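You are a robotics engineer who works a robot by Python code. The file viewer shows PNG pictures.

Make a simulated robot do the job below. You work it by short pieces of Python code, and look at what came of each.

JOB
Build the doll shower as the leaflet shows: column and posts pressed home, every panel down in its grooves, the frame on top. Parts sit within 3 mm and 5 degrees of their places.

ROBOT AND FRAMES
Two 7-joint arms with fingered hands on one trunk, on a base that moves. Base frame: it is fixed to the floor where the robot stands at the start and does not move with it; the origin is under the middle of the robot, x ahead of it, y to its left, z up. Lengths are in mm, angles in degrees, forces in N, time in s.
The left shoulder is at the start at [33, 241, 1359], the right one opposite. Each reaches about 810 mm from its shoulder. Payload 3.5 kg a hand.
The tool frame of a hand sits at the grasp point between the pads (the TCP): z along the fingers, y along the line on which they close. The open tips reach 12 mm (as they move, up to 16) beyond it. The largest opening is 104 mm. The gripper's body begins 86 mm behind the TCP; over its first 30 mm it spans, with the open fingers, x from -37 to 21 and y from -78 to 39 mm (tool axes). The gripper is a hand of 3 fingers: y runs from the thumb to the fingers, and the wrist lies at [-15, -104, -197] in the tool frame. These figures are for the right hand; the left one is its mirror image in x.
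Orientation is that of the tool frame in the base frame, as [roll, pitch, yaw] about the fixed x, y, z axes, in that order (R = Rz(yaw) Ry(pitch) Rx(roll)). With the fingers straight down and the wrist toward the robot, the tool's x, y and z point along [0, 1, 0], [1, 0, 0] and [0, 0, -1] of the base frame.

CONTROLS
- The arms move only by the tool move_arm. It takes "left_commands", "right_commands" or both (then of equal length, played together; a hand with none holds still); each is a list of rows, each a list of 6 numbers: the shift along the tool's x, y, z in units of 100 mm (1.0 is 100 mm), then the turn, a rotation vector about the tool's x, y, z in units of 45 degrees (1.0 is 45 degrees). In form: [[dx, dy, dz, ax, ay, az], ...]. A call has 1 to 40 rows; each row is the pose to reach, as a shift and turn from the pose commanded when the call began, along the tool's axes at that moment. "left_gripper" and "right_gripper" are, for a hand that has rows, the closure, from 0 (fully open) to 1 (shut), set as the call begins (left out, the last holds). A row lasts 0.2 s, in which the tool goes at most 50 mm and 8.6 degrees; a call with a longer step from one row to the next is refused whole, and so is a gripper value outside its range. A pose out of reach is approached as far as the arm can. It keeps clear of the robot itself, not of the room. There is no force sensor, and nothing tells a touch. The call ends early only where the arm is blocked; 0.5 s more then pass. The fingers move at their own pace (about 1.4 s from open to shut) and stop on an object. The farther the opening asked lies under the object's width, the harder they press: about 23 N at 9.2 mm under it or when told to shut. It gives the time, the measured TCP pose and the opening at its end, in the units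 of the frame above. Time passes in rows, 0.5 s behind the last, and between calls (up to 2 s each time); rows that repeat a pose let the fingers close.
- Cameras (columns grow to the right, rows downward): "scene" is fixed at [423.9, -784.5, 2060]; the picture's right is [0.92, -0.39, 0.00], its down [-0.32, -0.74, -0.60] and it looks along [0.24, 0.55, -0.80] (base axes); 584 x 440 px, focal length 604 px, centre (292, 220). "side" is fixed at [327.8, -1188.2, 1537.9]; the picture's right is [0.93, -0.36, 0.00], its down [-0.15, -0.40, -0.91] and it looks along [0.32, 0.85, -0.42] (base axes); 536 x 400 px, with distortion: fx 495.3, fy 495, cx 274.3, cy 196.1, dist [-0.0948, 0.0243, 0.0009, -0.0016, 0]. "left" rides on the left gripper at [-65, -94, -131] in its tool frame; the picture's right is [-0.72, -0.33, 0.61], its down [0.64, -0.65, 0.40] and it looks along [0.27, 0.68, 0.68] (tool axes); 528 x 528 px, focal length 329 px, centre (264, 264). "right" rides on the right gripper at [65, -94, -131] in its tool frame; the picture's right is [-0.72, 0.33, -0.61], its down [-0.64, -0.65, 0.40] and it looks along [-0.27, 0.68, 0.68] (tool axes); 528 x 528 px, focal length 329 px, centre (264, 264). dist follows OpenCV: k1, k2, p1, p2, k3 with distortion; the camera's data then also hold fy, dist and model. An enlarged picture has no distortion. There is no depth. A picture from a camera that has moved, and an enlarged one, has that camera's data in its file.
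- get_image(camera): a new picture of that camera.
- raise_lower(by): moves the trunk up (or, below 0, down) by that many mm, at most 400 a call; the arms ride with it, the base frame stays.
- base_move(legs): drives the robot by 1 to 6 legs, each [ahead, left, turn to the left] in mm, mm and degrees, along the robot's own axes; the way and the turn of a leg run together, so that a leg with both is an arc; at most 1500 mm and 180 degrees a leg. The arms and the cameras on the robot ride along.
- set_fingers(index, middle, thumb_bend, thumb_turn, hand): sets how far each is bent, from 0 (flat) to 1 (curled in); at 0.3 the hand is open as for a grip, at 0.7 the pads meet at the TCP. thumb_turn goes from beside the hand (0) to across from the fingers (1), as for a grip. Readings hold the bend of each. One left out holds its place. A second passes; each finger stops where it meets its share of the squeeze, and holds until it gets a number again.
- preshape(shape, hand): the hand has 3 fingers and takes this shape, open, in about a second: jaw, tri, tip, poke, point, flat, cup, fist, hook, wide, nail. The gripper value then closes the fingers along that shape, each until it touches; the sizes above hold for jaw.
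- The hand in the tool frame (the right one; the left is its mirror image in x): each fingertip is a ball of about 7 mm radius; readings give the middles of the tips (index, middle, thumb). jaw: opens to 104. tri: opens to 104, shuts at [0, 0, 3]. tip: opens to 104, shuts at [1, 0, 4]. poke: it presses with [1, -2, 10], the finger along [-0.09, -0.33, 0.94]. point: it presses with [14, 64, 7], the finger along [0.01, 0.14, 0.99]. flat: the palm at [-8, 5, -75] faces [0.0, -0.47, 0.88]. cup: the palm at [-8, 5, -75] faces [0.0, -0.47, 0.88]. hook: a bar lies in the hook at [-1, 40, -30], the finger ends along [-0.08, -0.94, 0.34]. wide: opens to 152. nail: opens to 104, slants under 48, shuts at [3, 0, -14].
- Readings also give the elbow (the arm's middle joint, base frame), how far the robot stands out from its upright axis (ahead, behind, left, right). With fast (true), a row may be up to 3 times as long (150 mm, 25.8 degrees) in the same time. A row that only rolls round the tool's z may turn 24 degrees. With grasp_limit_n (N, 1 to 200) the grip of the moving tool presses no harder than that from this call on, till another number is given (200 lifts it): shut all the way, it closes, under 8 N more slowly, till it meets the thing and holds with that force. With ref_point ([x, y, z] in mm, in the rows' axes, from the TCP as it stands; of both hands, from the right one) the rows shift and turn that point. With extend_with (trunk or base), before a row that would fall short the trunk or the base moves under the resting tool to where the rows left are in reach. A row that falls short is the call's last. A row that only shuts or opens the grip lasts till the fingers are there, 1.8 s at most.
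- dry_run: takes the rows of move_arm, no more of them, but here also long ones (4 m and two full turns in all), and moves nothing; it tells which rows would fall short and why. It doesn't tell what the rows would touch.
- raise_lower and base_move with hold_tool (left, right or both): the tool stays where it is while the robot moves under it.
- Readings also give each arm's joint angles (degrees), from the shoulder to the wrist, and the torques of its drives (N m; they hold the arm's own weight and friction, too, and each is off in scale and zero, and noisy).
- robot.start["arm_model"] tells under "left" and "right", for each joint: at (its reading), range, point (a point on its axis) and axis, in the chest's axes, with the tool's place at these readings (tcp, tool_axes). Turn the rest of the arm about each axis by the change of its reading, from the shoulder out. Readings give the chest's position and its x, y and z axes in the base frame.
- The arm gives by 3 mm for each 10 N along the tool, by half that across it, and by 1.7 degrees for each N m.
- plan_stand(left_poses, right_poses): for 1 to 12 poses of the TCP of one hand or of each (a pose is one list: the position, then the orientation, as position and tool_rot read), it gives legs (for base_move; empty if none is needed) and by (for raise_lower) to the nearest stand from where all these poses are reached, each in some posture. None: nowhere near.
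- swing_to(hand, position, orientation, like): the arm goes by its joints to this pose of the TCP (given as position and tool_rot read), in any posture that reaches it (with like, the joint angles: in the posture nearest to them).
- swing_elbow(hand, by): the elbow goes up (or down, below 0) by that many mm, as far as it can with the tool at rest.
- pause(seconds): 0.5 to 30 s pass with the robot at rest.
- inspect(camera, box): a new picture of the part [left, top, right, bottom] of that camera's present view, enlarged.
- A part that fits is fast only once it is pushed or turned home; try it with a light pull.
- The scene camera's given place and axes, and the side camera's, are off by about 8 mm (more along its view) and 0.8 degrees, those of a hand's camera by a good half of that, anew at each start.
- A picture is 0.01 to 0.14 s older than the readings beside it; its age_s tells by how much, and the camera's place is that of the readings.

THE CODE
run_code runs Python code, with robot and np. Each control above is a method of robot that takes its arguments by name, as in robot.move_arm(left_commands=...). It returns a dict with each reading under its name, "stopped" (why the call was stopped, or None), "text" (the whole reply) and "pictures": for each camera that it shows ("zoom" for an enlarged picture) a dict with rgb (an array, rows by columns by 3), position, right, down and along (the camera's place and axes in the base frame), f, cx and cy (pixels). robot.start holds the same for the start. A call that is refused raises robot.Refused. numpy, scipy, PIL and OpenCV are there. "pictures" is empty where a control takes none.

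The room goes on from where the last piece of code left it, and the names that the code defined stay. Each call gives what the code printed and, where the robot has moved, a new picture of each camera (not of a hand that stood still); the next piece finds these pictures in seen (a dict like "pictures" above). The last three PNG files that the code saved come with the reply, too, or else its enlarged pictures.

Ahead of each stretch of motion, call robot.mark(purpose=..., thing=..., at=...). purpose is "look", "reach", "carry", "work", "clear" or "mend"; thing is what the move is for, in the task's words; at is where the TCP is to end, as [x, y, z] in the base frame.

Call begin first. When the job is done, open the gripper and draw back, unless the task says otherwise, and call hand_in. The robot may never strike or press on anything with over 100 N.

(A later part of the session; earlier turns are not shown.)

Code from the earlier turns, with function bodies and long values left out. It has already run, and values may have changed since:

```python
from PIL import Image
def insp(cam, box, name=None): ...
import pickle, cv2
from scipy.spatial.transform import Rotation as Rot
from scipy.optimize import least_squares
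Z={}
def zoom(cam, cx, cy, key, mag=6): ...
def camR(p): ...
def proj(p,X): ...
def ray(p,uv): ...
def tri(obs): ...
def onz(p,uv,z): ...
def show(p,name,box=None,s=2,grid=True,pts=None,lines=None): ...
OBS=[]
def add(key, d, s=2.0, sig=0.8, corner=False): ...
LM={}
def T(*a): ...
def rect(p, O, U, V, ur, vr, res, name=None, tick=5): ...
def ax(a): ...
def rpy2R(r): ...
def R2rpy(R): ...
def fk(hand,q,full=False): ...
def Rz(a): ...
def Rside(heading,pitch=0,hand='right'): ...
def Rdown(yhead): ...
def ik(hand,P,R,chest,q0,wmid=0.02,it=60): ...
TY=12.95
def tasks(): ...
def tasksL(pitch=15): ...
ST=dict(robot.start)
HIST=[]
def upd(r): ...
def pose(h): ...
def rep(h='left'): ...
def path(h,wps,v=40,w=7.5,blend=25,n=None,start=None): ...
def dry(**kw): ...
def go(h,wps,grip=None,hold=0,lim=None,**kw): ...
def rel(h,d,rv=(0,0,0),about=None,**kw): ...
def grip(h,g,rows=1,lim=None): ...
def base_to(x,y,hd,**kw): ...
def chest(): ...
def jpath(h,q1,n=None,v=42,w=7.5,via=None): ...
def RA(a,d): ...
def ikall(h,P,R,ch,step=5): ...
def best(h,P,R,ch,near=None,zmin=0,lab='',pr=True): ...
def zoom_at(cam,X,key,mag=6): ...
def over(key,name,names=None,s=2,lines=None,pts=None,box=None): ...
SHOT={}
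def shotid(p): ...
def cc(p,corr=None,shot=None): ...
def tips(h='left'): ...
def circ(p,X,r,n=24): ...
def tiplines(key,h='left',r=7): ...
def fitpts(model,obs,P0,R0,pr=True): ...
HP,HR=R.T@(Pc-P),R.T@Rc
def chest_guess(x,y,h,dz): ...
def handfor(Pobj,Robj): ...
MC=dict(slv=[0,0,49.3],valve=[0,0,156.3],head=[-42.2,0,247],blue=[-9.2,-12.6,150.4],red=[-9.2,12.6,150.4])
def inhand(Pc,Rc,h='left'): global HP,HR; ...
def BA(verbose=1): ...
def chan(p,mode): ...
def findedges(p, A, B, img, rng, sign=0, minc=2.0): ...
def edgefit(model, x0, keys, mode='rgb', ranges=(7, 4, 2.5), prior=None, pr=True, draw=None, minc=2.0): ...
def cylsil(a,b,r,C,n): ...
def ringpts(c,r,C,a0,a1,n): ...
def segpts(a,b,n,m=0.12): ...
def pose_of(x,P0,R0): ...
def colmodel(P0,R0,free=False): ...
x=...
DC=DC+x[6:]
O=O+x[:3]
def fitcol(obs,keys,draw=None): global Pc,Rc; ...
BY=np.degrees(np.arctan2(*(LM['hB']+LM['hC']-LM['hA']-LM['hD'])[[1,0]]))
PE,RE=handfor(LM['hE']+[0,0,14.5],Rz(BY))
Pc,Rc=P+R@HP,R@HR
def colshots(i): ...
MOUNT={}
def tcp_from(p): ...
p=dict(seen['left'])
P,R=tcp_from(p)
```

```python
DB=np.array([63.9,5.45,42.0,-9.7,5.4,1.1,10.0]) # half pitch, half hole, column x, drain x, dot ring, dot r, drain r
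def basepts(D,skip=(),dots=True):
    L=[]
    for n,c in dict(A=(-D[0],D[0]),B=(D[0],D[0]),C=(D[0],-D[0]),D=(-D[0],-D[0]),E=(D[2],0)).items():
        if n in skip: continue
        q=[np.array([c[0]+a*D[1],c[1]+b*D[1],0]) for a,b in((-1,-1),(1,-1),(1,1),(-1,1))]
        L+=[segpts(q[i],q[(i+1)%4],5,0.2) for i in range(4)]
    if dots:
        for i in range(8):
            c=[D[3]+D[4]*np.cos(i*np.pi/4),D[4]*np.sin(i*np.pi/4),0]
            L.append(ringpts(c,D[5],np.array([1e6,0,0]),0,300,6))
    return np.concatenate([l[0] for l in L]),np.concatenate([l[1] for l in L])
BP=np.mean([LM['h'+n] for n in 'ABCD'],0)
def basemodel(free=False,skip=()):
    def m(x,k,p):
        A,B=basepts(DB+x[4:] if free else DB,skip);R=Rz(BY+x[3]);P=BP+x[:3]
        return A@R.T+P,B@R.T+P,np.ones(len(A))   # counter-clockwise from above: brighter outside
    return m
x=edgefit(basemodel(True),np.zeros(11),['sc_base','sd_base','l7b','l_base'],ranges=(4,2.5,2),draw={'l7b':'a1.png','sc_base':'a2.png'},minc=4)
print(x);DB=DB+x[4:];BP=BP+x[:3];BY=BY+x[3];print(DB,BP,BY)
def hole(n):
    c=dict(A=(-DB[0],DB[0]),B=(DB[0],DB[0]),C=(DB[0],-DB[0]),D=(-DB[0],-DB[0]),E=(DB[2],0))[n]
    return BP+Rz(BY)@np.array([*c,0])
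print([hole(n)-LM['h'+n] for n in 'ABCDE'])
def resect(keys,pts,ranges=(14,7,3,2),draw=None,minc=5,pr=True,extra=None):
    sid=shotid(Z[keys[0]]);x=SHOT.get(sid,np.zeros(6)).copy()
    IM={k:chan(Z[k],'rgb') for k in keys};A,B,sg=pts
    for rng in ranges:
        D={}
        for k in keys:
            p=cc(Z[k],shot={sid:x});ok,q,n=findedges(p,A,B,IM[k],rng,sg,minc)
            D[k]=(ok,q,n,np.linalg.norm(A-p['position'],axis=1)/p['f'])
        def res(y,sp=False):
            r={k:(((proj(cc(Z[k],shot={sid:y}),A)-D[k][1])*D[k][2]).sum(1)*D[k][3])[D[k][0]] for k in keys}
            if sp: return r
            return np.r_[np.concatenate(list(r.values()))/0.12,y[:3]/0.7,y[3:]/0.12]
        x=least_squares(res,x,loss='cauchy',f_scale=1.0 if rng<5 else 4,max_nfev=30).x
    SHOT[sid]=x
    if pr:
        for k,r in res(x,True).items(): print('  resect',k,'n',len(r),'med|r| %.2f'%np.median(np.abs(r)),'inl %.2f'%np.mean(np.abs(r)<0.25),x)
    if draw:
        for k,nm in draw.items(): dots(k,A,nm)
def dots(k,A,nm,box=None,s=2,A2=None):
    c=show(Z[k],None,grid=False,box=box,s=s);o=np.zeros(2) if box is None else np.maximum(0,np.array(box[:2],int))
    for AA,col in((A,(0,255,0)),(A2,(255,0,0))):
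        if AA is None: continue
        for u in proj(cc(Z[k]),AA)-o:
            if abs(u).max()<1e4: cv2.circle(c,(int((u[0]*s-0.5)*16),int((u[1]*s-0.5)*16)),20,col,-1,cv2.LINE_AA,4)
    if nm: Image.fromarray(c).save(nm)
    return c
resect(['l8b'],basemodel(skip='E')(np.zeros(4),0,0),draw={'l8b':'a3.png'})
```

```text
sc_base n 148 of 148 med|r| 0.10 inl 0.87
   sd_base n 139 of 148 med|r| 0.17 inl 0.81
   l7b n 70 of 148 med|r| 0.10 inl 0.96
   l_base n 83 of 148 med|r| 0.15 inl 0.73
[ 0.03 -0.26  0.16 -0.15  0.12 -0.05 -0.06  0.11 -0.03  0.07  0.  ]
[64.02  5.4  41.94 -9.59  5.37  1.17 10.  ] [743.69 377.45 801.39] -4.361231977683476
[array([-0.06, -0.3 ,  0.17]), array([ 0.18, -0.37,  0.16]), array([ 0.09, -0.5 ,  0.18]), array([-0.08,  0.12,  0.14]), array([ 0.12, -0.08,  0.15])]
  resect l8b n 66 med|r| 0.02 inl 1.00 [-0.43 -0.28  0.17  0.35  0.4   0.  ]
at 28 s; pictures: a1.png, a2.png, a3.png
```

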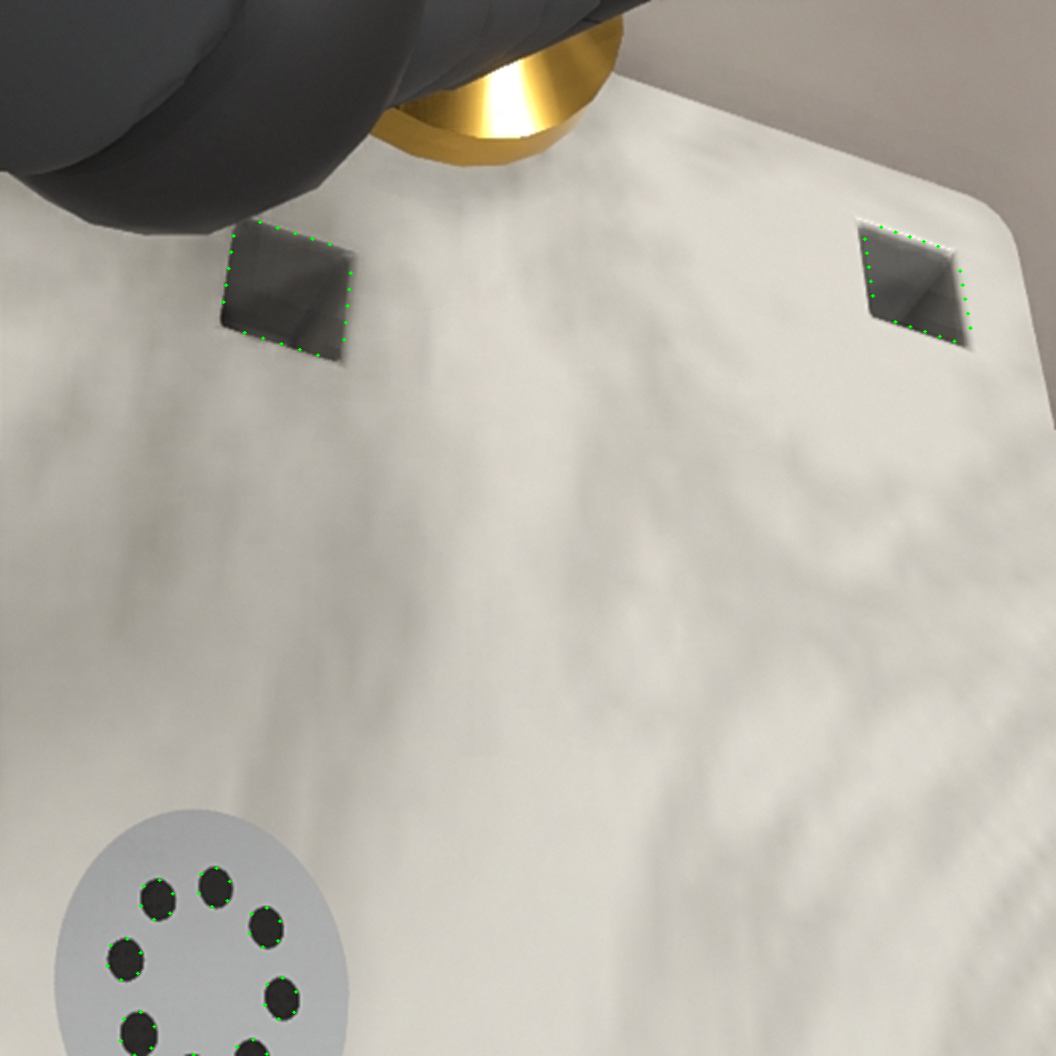

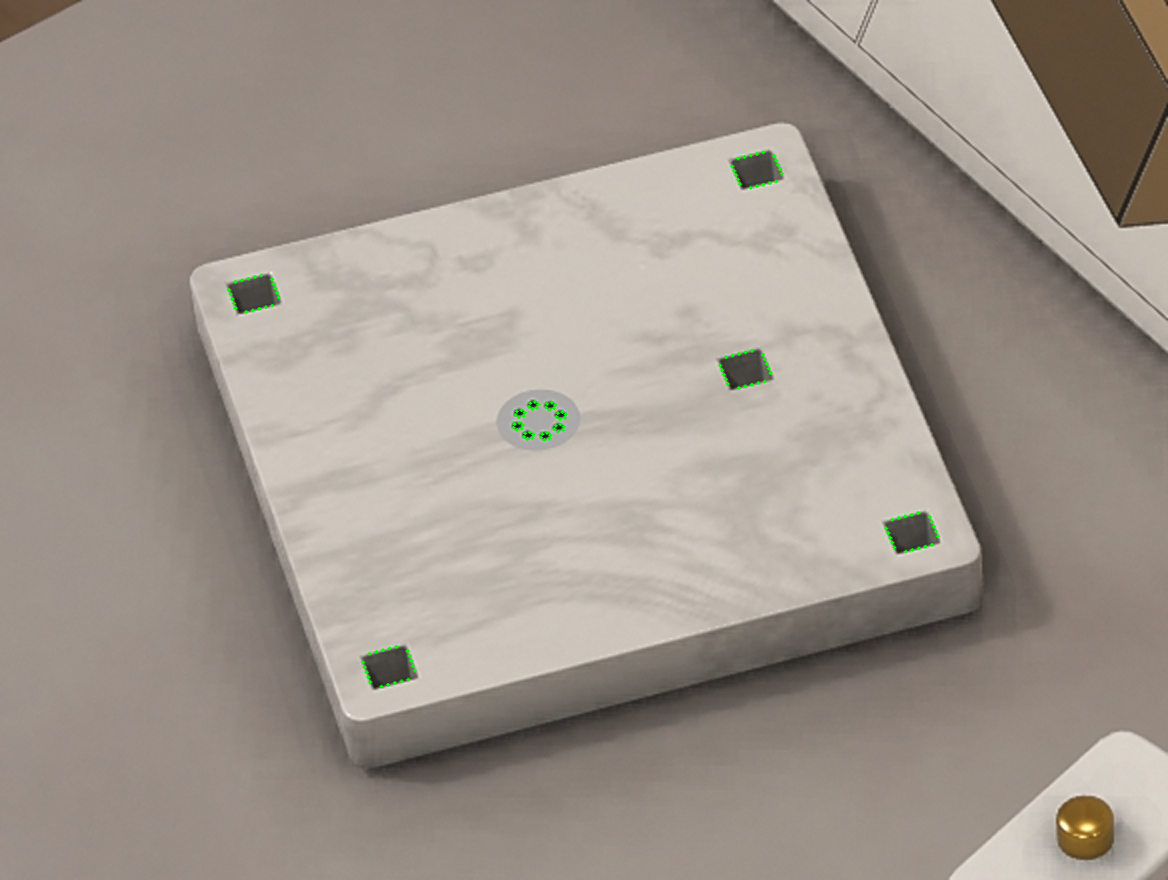

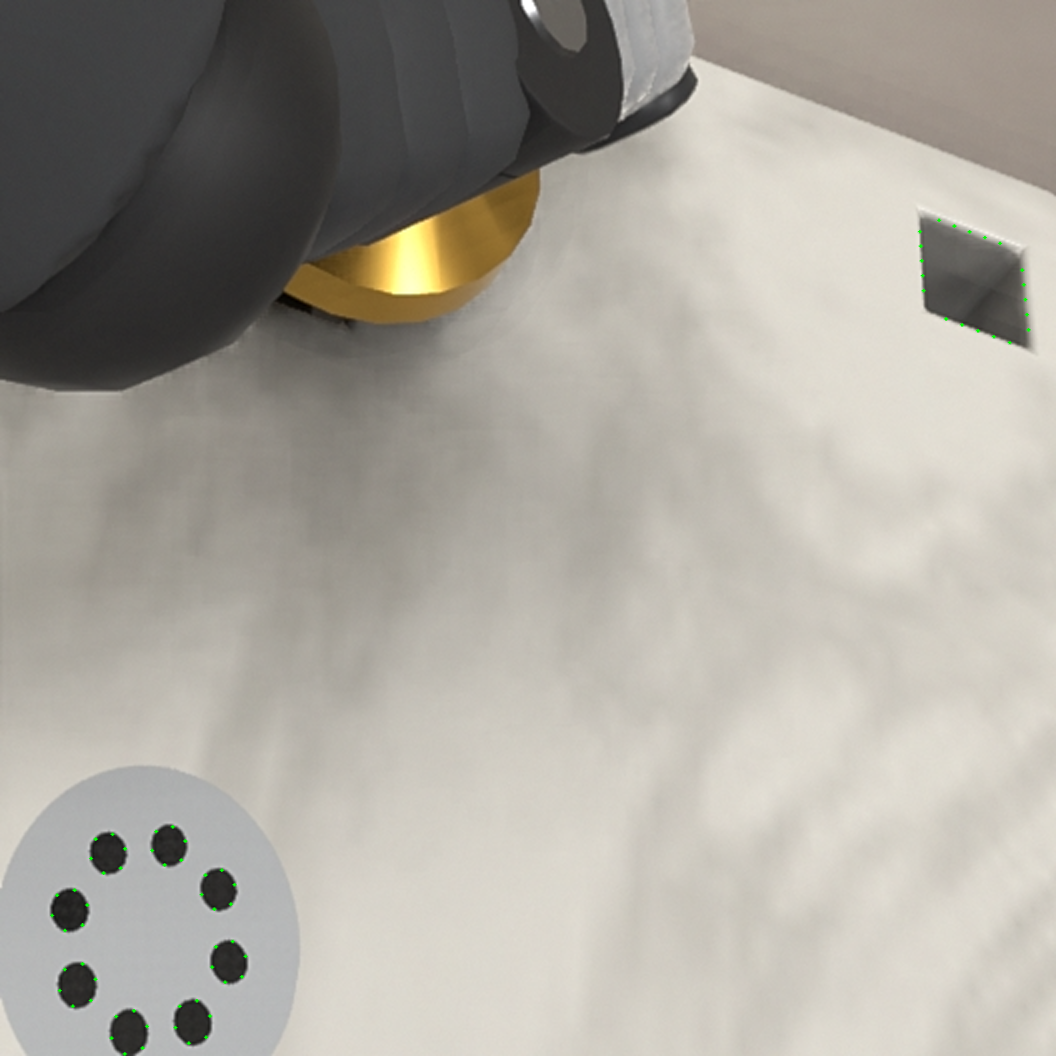

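```python
def featpts(n,dz=0):
    if n=='drain':
        L=[ringpts([DB[3]+DB[4]*np.cos(i*np.pi/4),DB[4]*np.sin(i*np.pi/4),dz],DB[5],np.array([1e6,0,0]),0,315,8) for i in range(8)];c=np.array([DB[3],0,dz])
    else:
        c=Rz(-BY)@(hole(n[1])-BP);q=[c+[a*DB[1],b*DB[1],0] for a,b in((-1,-1),(1,-1),(1,1),(-1,1))]
        L=[segpts(q[i],q[(i+1)%4],7,0.2) for i in range(4)]
    R=Rz(BY);return np.concatenate([l[0] for l in L])@R.T+BP,np.concatenate([l[1] for l in L])@R.T+BP,R@c+BP
def localfit(key,A,B,c,sg=1,ranges=(6,3,2),minc=4):
    p=cc(Z[key]);im=chan(Z[key],'rgb');sh=np.zeros(2)
    for rng in ranges:
        q=dict(p);q['cx']=p['cx']+sh[0];q['cy']=p['cy']+sh[1]
        ok,f,n=findedges(q,A,B,im,rng,sg*np.ones(len(A)) if sg else 0,minc)
        if ok.sum()<0.6*len(A): return None,0
        e=((f-proj(q,A))*n).sum(1)[ok];N=n[ok]
        d=least_squares(lambda d:N@d-e,[0,0],loss='cauchy',f_scale=0.6 if rng<4 else 2).x;sh+=d
    return proj(p,c)[0]+sh,np.mean(np.abs(N@d-e)<0.9)*ok.mean()
def addbase(key,names=('hA','hB','hC','hD','hE','drain'),sfx='',sig=0.3,ranges=(6,3,2)):
    global OBS
    for n in names:
        uv,q=localfit(key,*featpts(n,0.4 if n=='drain' else 0),ranges=ranges)
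        if uv is not None and q>0.65:
            OBS=[o for o in OBS if not(o[0]==n+sfx and o[1]==key)];OBS.append((n+sfx,key,uv,sig));print(key,n,uv,round(q,2),end=' | ')
    print()
for k in('sc_base','sd_base','l_base','l7b'): addbase(k)
addbase('l8b',('hC','drain'))
for k in('sc8b','sd8b'): addbase(k,('hA','hC','hD','drain'))
BA()
def setbase():
    global BP,BY
    BP=np.mean([LM['h'+n] for n in 'ABCD'],0);v=LM['hB']+LM['hC']-LM['hA']-LM['hD'];w=LM['hA']+LM['hB']-LM['hC']-LM['hD']
    BY=(np.degrees(np.arctan2(v[1],v[0]))+np.degrees(np.arctan2(-w[0],w[1])))/2
    print(BP,BY);print({n:(Rz(-BY)@(LM[n]-BP)).round(2).tolist() for n in('hA','hB','hC','hD','hE','drain')})
setbase()
fitcol(dict(sc8=dict(slv=(587,560),valve=(565,323),blue=(553,370),red=(532,321),head=(420,138)),sd8=dict(slv=(539,520),head=(444,148),blue=(523,339),red=(512,323)),l8=dict(slv=(392,739),red=(646,118),blue=(849,219))),['sc8','sc8b','sd8','sd8b','l8','l8b'],draw={'sd8b':'a2.png','l8':'a3.png'})
```

```text
sc_base hA [127.09 146.96] 1.0 | sc_base hB [378.46  84.83] 1.0 | sc_base hC [456.03 266.32] 1.0 | sc_base hD [194.75 333.69] 1.0 | sc_base hE [372.85 184.7 ] 1.0 | sc_base drain [269.27 209.93] 1.0 | 
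sd_base hA [137.53 144.39] 1.0 | sd_base hB [339.92 122.44] 1.0 | sd_base hD [173.55 231.88] 1.0 | sd_base hE [328.11 167.27] 1.0 | sd_base drain [244.05 175.9 ] 1.0 | 
l_base hB [135.75 226.56] 1.0 | l_base hD [359.95 267.47] 1.0 | l_base drain [240.28 259.15] 0.89 | 
l7b hC [455.83 142.18] 1.0 | l7b hE [143.65 143.87] 1.0 | l7b drain [102.31 489.61] 0.73 | 
l8b hC [486.82 140.1 ] 1.0 | l8b drain [ 74.89 468.06] 0.97 | 
sc8b hA [ 43.45 215.4 ] 1.0 | sc8b hC [372.96 334.93] 1.0 | sc8b hD [111.13 402.46] 1.0 | sc8b drain [185.79 278.46] 1.0 | 
sd8b hA [ 76.79 206.98] 1.0 | sd8b hD [112.24 293.64] 1.0 | sd8b drain [182.08 238.1 ] 1.0 | 
scene [-1.93 -1.96 -1.78  0.6  -0.56  0.22]
side [-3.79 -6.1  -4.66 -0.23 -0.24 -0.53]
left [ 1.52 -3.39  3.3  -0.24  0.2  -0.01]
right [ 1.95  1.27 -1.19  0.12 -0.06  0.21]
left [ 274.3  112.6 1223.2] [ 0.16  0.01  0.21 -0.1  -0.09 -0.01]
left [ 560.  -321.2 1026. ] [ 0.09 -0.37  0.02  0.07  0.02 -0.02]
left [ 561.5 -323.4 1225.8] [ 0.02  0.32  0.07 -0.03  0.08  0.05]
left [651.1 435.2 960.9] [-0.21  0.08 -0.52 -0.04  0.03 -0.  ]
left [ 656.1 -415.8  942.1] [-0.31  0.16 -0.   -0.02 -0.04  0.01]
left [661.  418.6 959.9] [ 0.33 -0.38  0.35  0.07  0.03 -0.02]
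right [ 323.9 -145.1 1273.4] [ 0.1   0.07 -0.06  0.02 -0.01  0.04]
hA [684.09 445.62 801.07]
hB [811.68 436.17 801.1 ]
hC [802.   308.52 800.99]
hD [674.35 317.9  801.05]
hE [784.87 373.85 801.11]
P1 [ 886.57 -103.23 1099.97]
P4 [ 916.67 -234.44 1100.06]
slv [ 800.43 -441.39  861.71]
fFR [ 729.87 -261.86  809.46]
cost 20.273859751644586 132
[743.03 377.05 801.05] -4.2857070622359705
{'hA': [-63.9, 63.97, 0.02], 'hB': [64.05, 64.08, 0.05], 'hC': [63.93, -63.94, -0.06], 'hD': [-64.07, -64.12, -0.0], 'hE': [41.97, -0.06, 0.06], 'drain': [-9.91, -0.02, 0.59]}
res mm [ 0.1 -0.2  0.9  1.1 -0.1 -0.2 -0.   0.5 -0.1 -0.1  0.  -0.6  0.1 -0.7 -0.5  0.1 -0.3  0.3 -0.  -0.1  1.1  1.1 -1.3 -0.7]
[784.74 372.67 813.35] [-0.62  0.18 -4.16]
   sc8 n 106 of 108 med|r| 0.20 inl 0.64
   sc8b n 52 of 108 med|r| 0.10 inl 0.73
   sd8 n 106 of 108 med|r| 0.44 inl 0.42
   sd8b n 52 of 108 med|r| 0.16 inl 0.88
   l8 n 47 of 78 med|r| 0.07 inl 0.91
   l8b n 8 of 78 med|r| 0.05 inl 0.88
[784.7  373.11 813.56] [-0.5   0.03 -3.47] [0.   0.01 1.  ]
in tool [30.74 -4.01 14.43] [-0.9   0.03 -0.44] [-0.18  0.89  0.43]
  tip in part [12.34 -1.28 37.92] 12.4
  tip in part [ 7.97  5.65 23.08] 9.8
  tip in part [-8.98 -6.58 32.7 ] 11.1
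tenon tip - hole [-0.11 -0.84  2.45]
at 28 s; pictures: a2.png, a3.png
```

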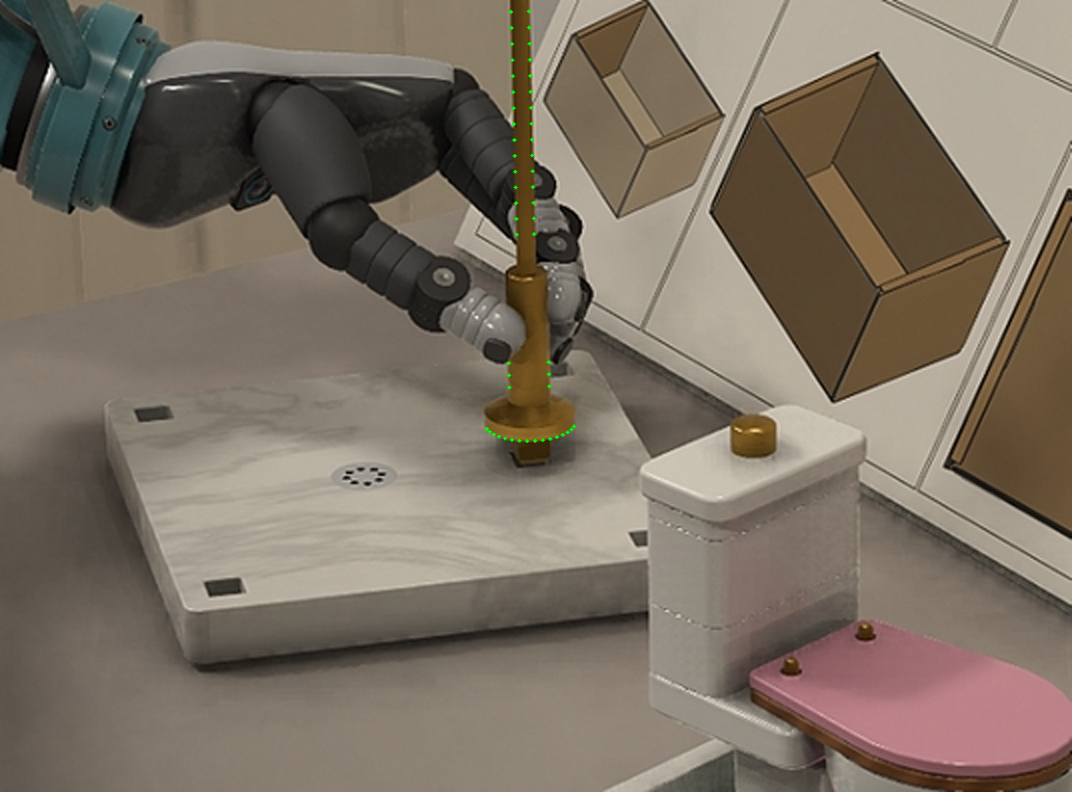

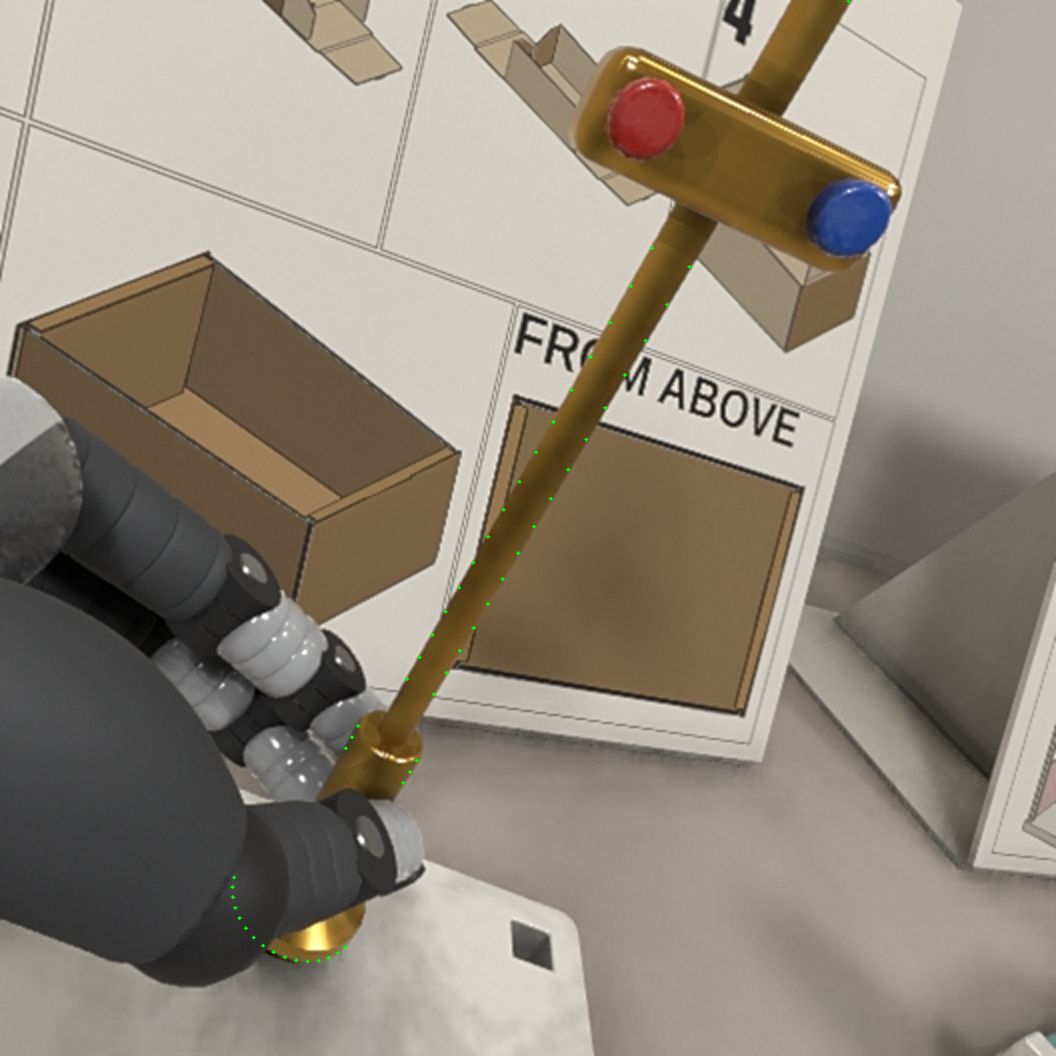

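```python
def rows_rel(h,ds,rvs=None,about=None):
    P,R=pose(h);out=[]
    for i,d in enumerate(ds):
        rv=np.zeros(3) if rvs is None else np.array(rvs[i],float)
        dR=Rot.from_rotvec(np.radians(rv)).as_matrix();c=P if about is None else np.array(about,float)
        dd=c+dR@(P-c)+np.array(d,float)-P
        out.append([*map(float,R.T@dd/100),*map(float,R.T@rv/45)])
    return out
def mv(h,ds,rvs=None,about=None,grip=None,**kw):
    a={h+'_commands':rows_rel(h,ds,rvs,about)}
    if grip is not None: a[h+'_gripper']=grip
    return upd(robot.move_arm(**a,**kw))
c=Rz(BY)@np.array([0.1,0.75,0])
robot.mark(purpose='carry',thing='column',at=(pose('left')[0]-[0,0,12]).round(0).tolist())
mv('left',[c*0.6,c,c+[0,0,-0.5],c+[0,0,-2],c+[0,0,-4],c+[0,0,-6]],[[0,0,-0.4]]+[[0,0,-0.7]]*5,about=Pc);rep()
Pc=Pc+c+[0,0,-6]
X=pose('left')[0]
zoom_at('side',Pc,'sd9',6);zoom_at('scene',Pc,'sc9',6)
A=colmodel(Pc,Rc)(np.zeros(6),0,cc(Z['sd9']))[0];dots('sd9',A,'a1.png',box=[170,60,370,260],s=5)
A=colmodel(Pc,Rc)(np.zeros(6),0,cc(Z['sc9']))[0];dots('sc9',A,'a2.png',box=[190,80,390,280],s=5);
```

```text
t 29.7 left [787.6, 376.7, 841.0] [176.7, 64.2, 110.6] w 4.1 
  q [18.9, 72.0, -35.1, 71.4, -1.1, 33.1, 138.9] tq [6.51, 13.13, 6.47, 0.86, 0.71, 0.31, 0.02] elbow [386.2, 439.9, 1050.1] 
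  tips [[-6.1, 7.4, 4.2], [10.8, 6.3, 3.3], [0.3, -14.1, 1.6]] base [258.5, -81.6, -0.5] chest [320.2, -82.9, 1158.2] [0.1696, -0.001, 0.9855]
at 30 s; pictures: scene, left, side, a1.png, a2.png
```

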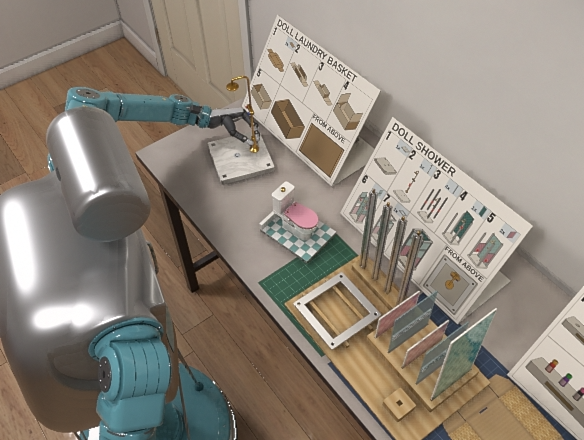

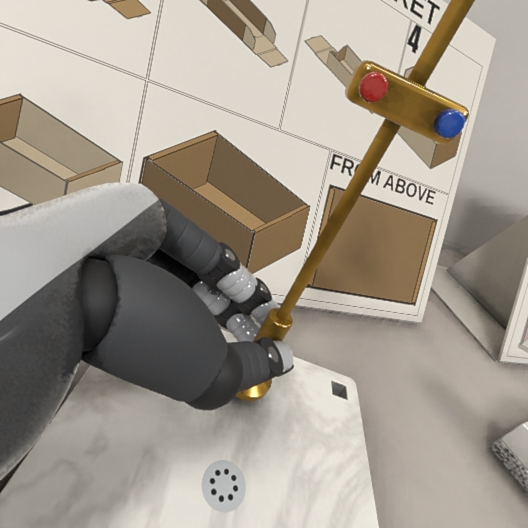

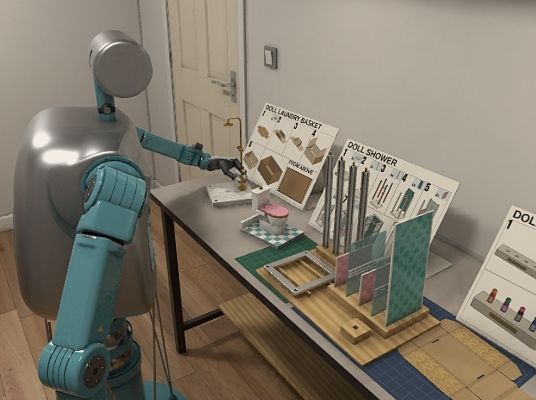

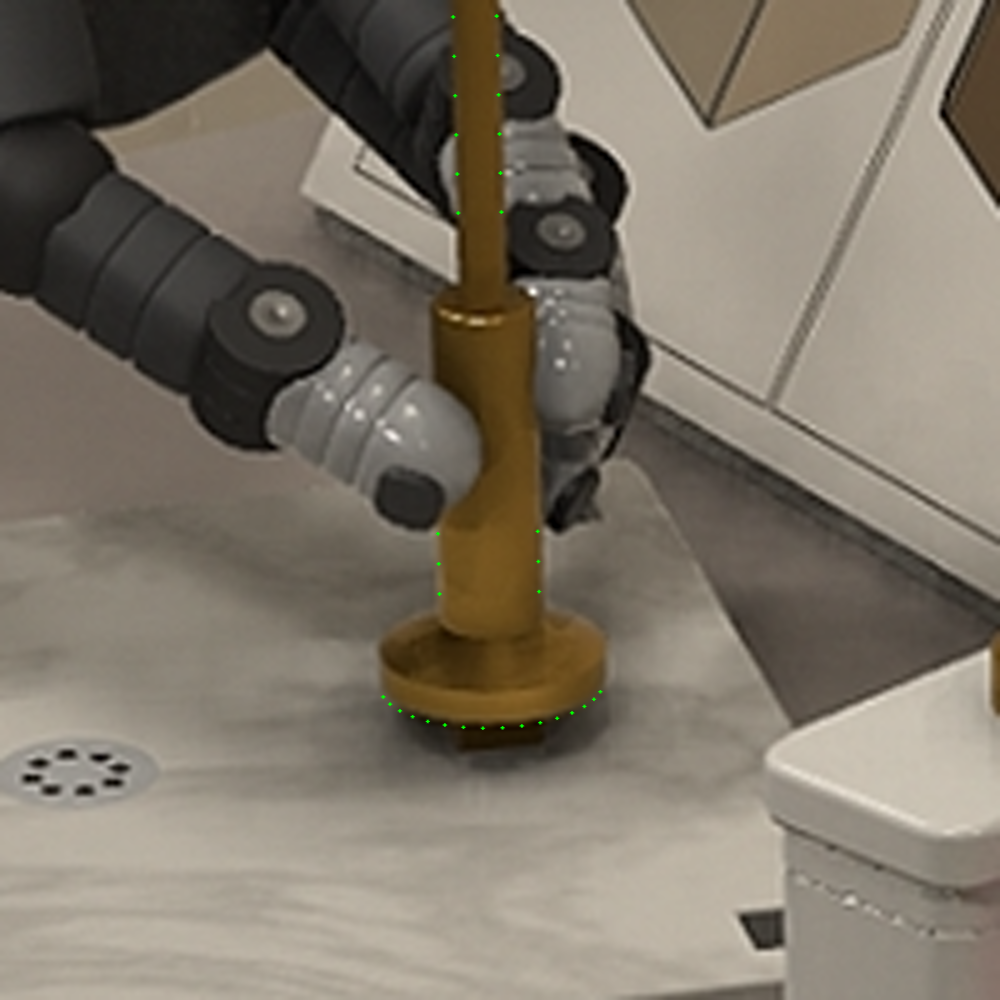

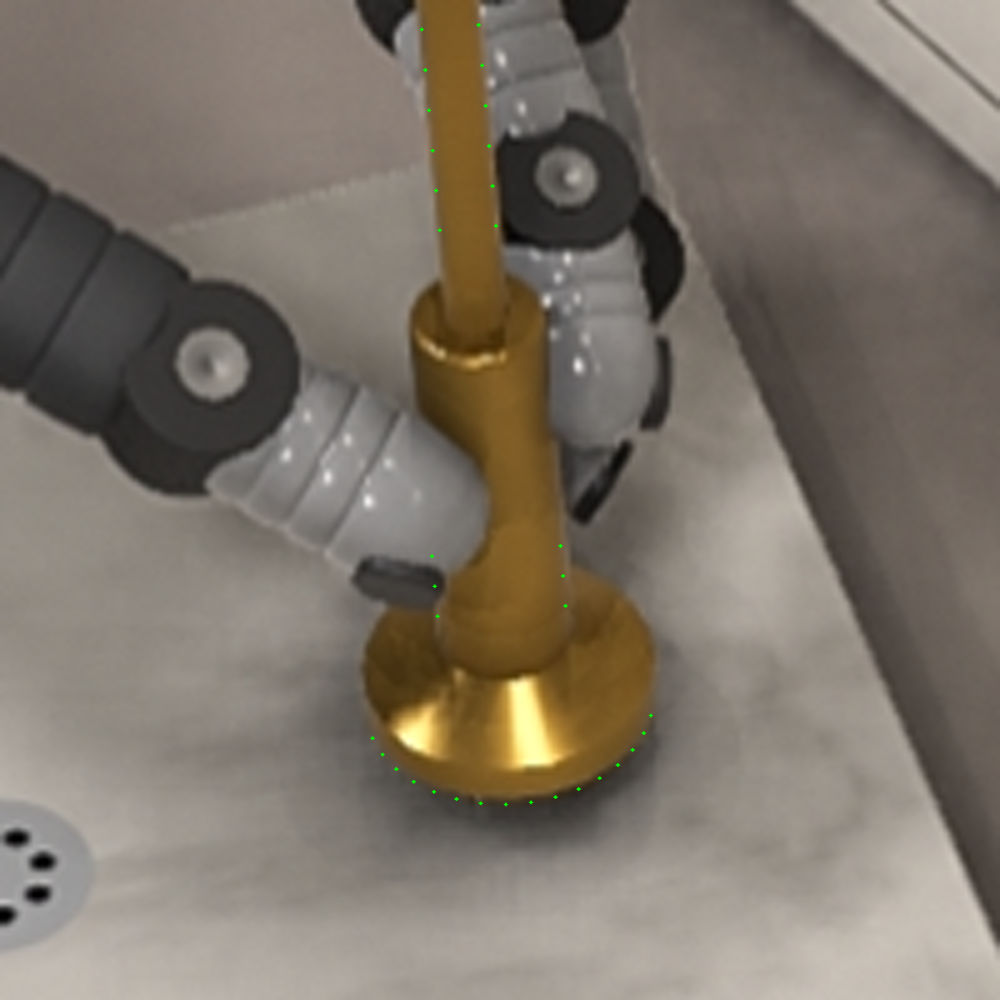

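```python
def Jac(h):
    P,R,pts,axs=fk(h,ST[h+'_joint angles'],True);C=chest()[1]
    return np.r_[C@np.cross(axs,P-pts).T/1000,C@axs.T]
TQ0={}
def tare(h): TQ0[h]=np.array(ST[h+'_joint torques'])
def force(h):
    J=Jac(h)[:3].T;d=np.array(ST[h+'_joint torques'])-TQ0[h];w=np.array([1,1,1.3,1.5,3,3,3.])
    F=np.linalg.lstsq(J*w[:,None],d*w,rcond=None)[0];print('  force on the world ~',F.round(1),'res',(d-J@F).round(1));return F
def colfit2(i,free=None):
    global Pc,Rc
    X=Pc+[0,0,35]
    zoom_at('scene',X+[0,0,70],f'sc{i}',4);zoom_at('side',X+[0,0,80],f'sd{i}',3.6)
    zoom_at('scene',X+[0,0,-25],f'sc{i}b',6);zoom_at('side',X+[0,0,-25],f'sd{i}b',6)
    x=edgefit(colmodel(Pc,Rc),np.zeros(6),[f'sc{i}',f'sc{i}b',f'sd{i}',f'sd{i}b'],'gold',ranges=(8,4,2.5),prior=lambda y:np.r_[y[:2]/0.3,y[2]/3,y[3:5]/2,y[5]/1],pr=False)
    Pc,Rc=pose_of(x,Pc,Rc);print('column rel hole',Rz(-BY)@(Pc-hole('E')),R2rpy(Rz(-BY)@Rc))
    k=f'sd{i}b';dots(k,colmodel(Pc,Rc)(np.zeros(6),0,cc(Z[k]))[0],'a1.png',box=[60,50,400,350],s=3,A2=basemodel()(np.zeros(4),0,0)[0])
tare('left')
robot.mark(purpose='work',thing='column',at=(pose('left')[0]-[0,0,7]).round(0).tolist())
mv('left',[[0,0,-z] for z in(2,4,6,7.5,9,10.5,10.5)]);rep();force('left')
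Pc=Pc+[0,0,-6];colfit2(10)
```

```text
t 31.2 left [787.7, 377.1, 834.3] [176.5, 64.6, 110.3] w 4.1 
  q [19.2, 70.7, -35.3, 69.6, -1.4, 34.1, 138.2] tq [3.99, 12.6, 4.58, -0.43, -0.11, -0.5, -0.25] elbow [382.1, 435.0, 1046.0] 
  tips [[-6.1, 7.4, 4.2], [11.9, 6.9, 3.4], [0.5, -13.4, 3.9]] base [258.5, -81.6, -0.6] chest [320.0, -83.4, 1158.3] [0.1694, -0.0015, 0.9856]
  force on the world ~ [-0.1  1.5 -5.5] res [-0.   0.1  0.2  0.1 -0.1 -0.  -0.1]
column rel hole [0.23 0.71 1.25] [-0.23 -0.62  1.56]
at 31 s; pictures: scene, left, side, a1.png
```

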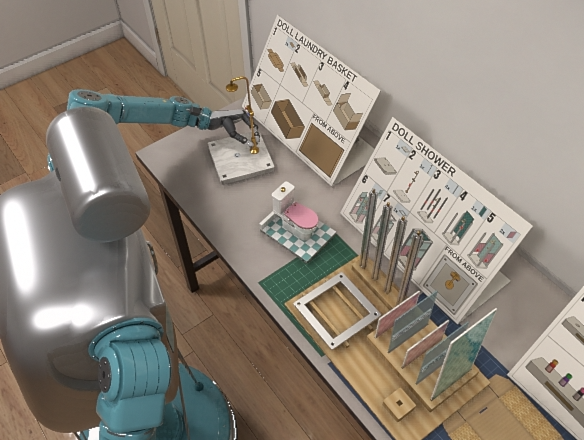

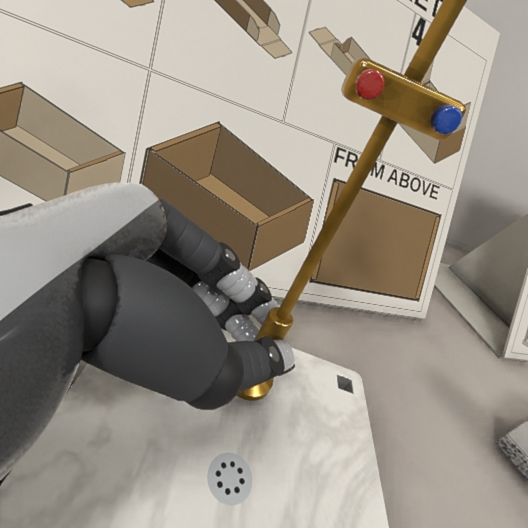

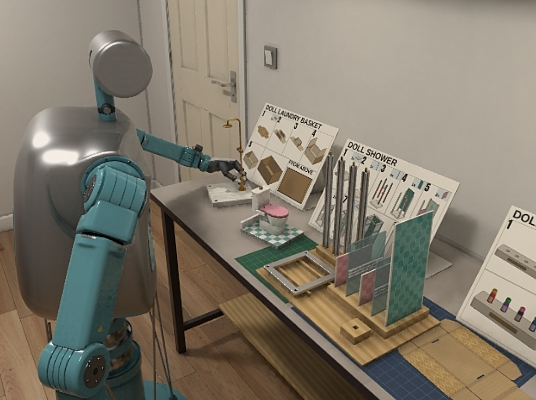

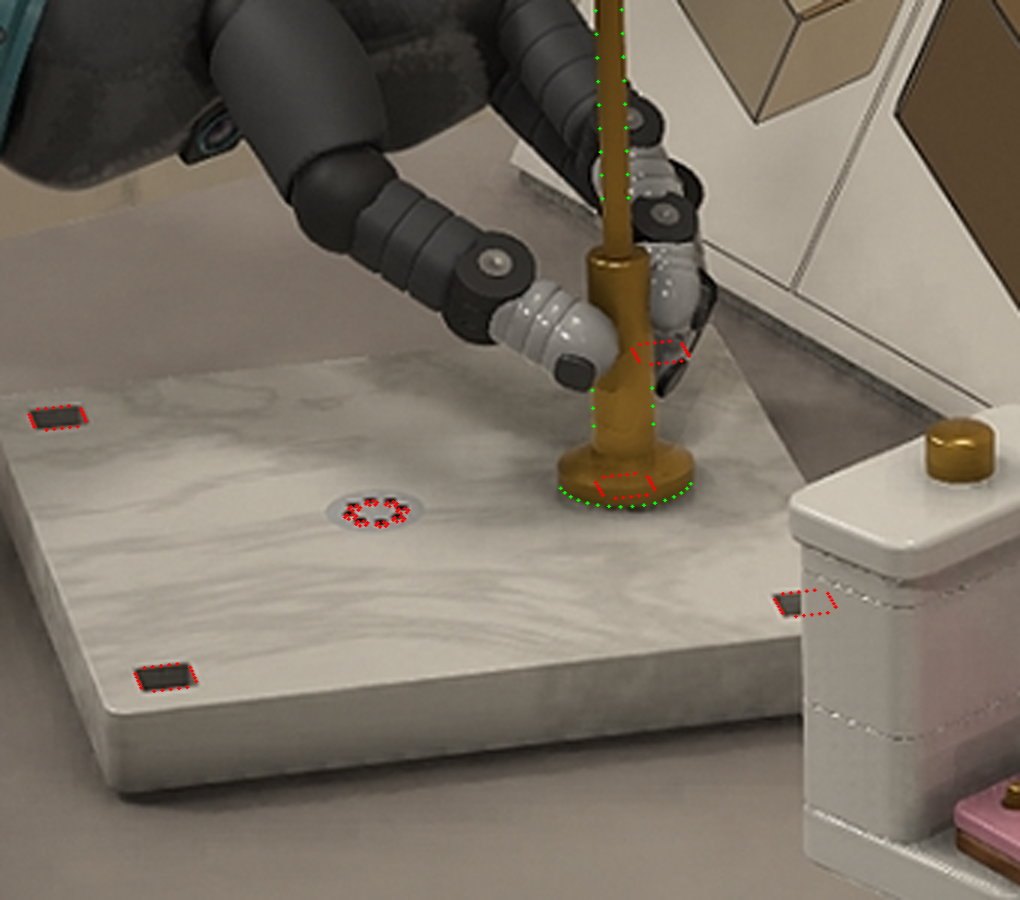

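```python
mv('left',[[0,0,-z] for z in(2,4,5.5,7,7)]);rep();force('left')
colfit2(11)
```

```text
t 32.3 left [788.1, 375.9, 831.9] [175.9, 65.0, 109.7] w 4.5 
  q [19.7, 69.8, -35.4, 68.5, -1.7, 34.9, 137.8] tq [1.28, 10.55, 0.2, -2.34, -1.92, -1.91, -0.58] elbow [387.6, 432.4, 1042.0] 
  tips [[-5.6, 5.6, 4.3], [10.5, 6.3, 2.3], [-1.7, -14.1, 2.8]] base [258.5, -81.6, -0.5] chest [318.0, -83.4, 1158.5] [0.1684, -0.0021, 0.9857]
  force on the world ~ [  2.5   1.9 -17. ] res [ 1.6  0.5 -0.2 -0.1 -0.6  0.  -0. ]
column rel hole [0.01 0.16 0.86] [ 0.11 -0.    1.12]
at 32 s; pictures: scene, side, a1.png
```

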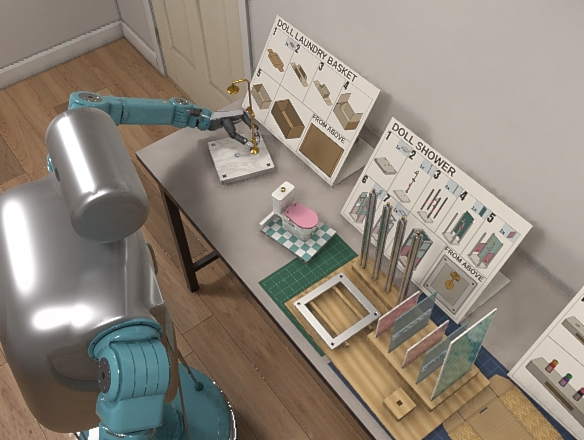

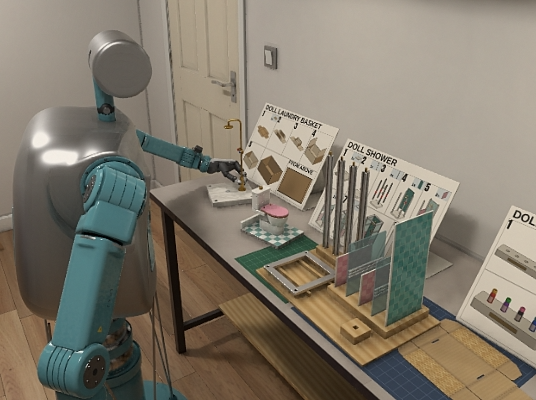

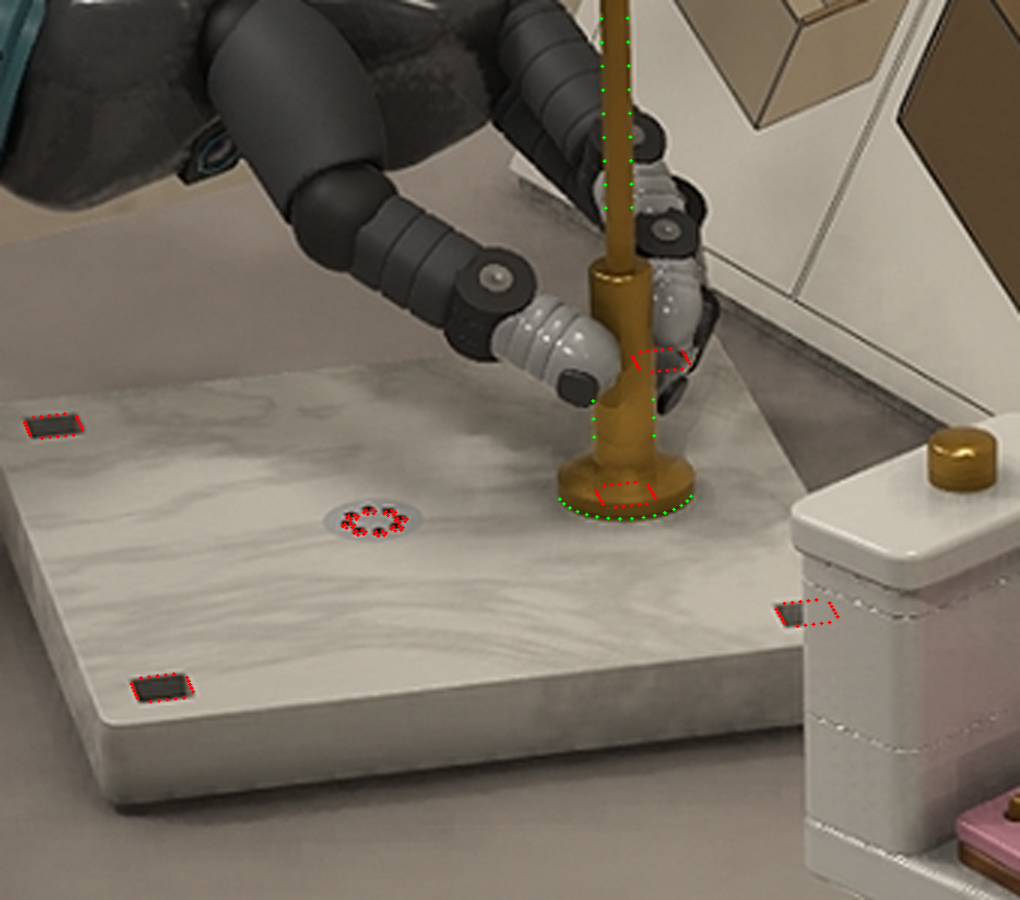

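```python
robot.mark(purpose='work',thing='column',at=(pose('left')[0]+[0,0,2]).round(0).tolist())
mv('left',[[0,0,z] for z in(3,6,8.5,10,11.5)]);rep();force('left')
colfit2(12)
def basefit(keys,skip=(),upd_=False,pr=False):
    global BP,BY
    x=edgefit(basemodel(skip=skip),np.zeros(4),keys,ranges=(6,3,2),minc=4,pr=pr);print('base shift',x)
    if upd_: BP=BP+[x[0],x[1],0];BY=BY+x[3]
    return x
basefit(['sc11b','sd11b'],'EB');basefit(['sc12b','sd12b'],'EB');
```

```text
t 33.7 left [787.6, 376.9, 835.2] [177.0, 64.4, 110.9] w 4.2 
  q [19.2, 71.2, -35.5, 70.4, -1.4, 33.3, 138.5] tq [8.59, 15.13, 8.63, 0.97, 1.59, 0.43, 0.25] elbow [386.2, 438.6, 1045.8] 
  tips [[-6.4, 7.2, 3.6], [11.3, 7.1, 4.0], [-0.3, -13.9, 3.0]] base [258.5, -81.6, -0.5] chest [320.2, -82.5, 1157.0] [0.1699, -0.0009, 0.9855]
  force on the world ~ [0.1 1.7 5.1] res [-0.2  0.2 -0.2  0.2  0.2 -0.1  0. ]
column rel hole [0.12 0.15 0.97] [ 0.08 -0.05  1.3 ]
base shift [-0.04  0.12  0.04 -0.07]
base shift [-0.03 -0.13  0.23  0.05]
at 34 s; pictures: scene, side, a1.png
```

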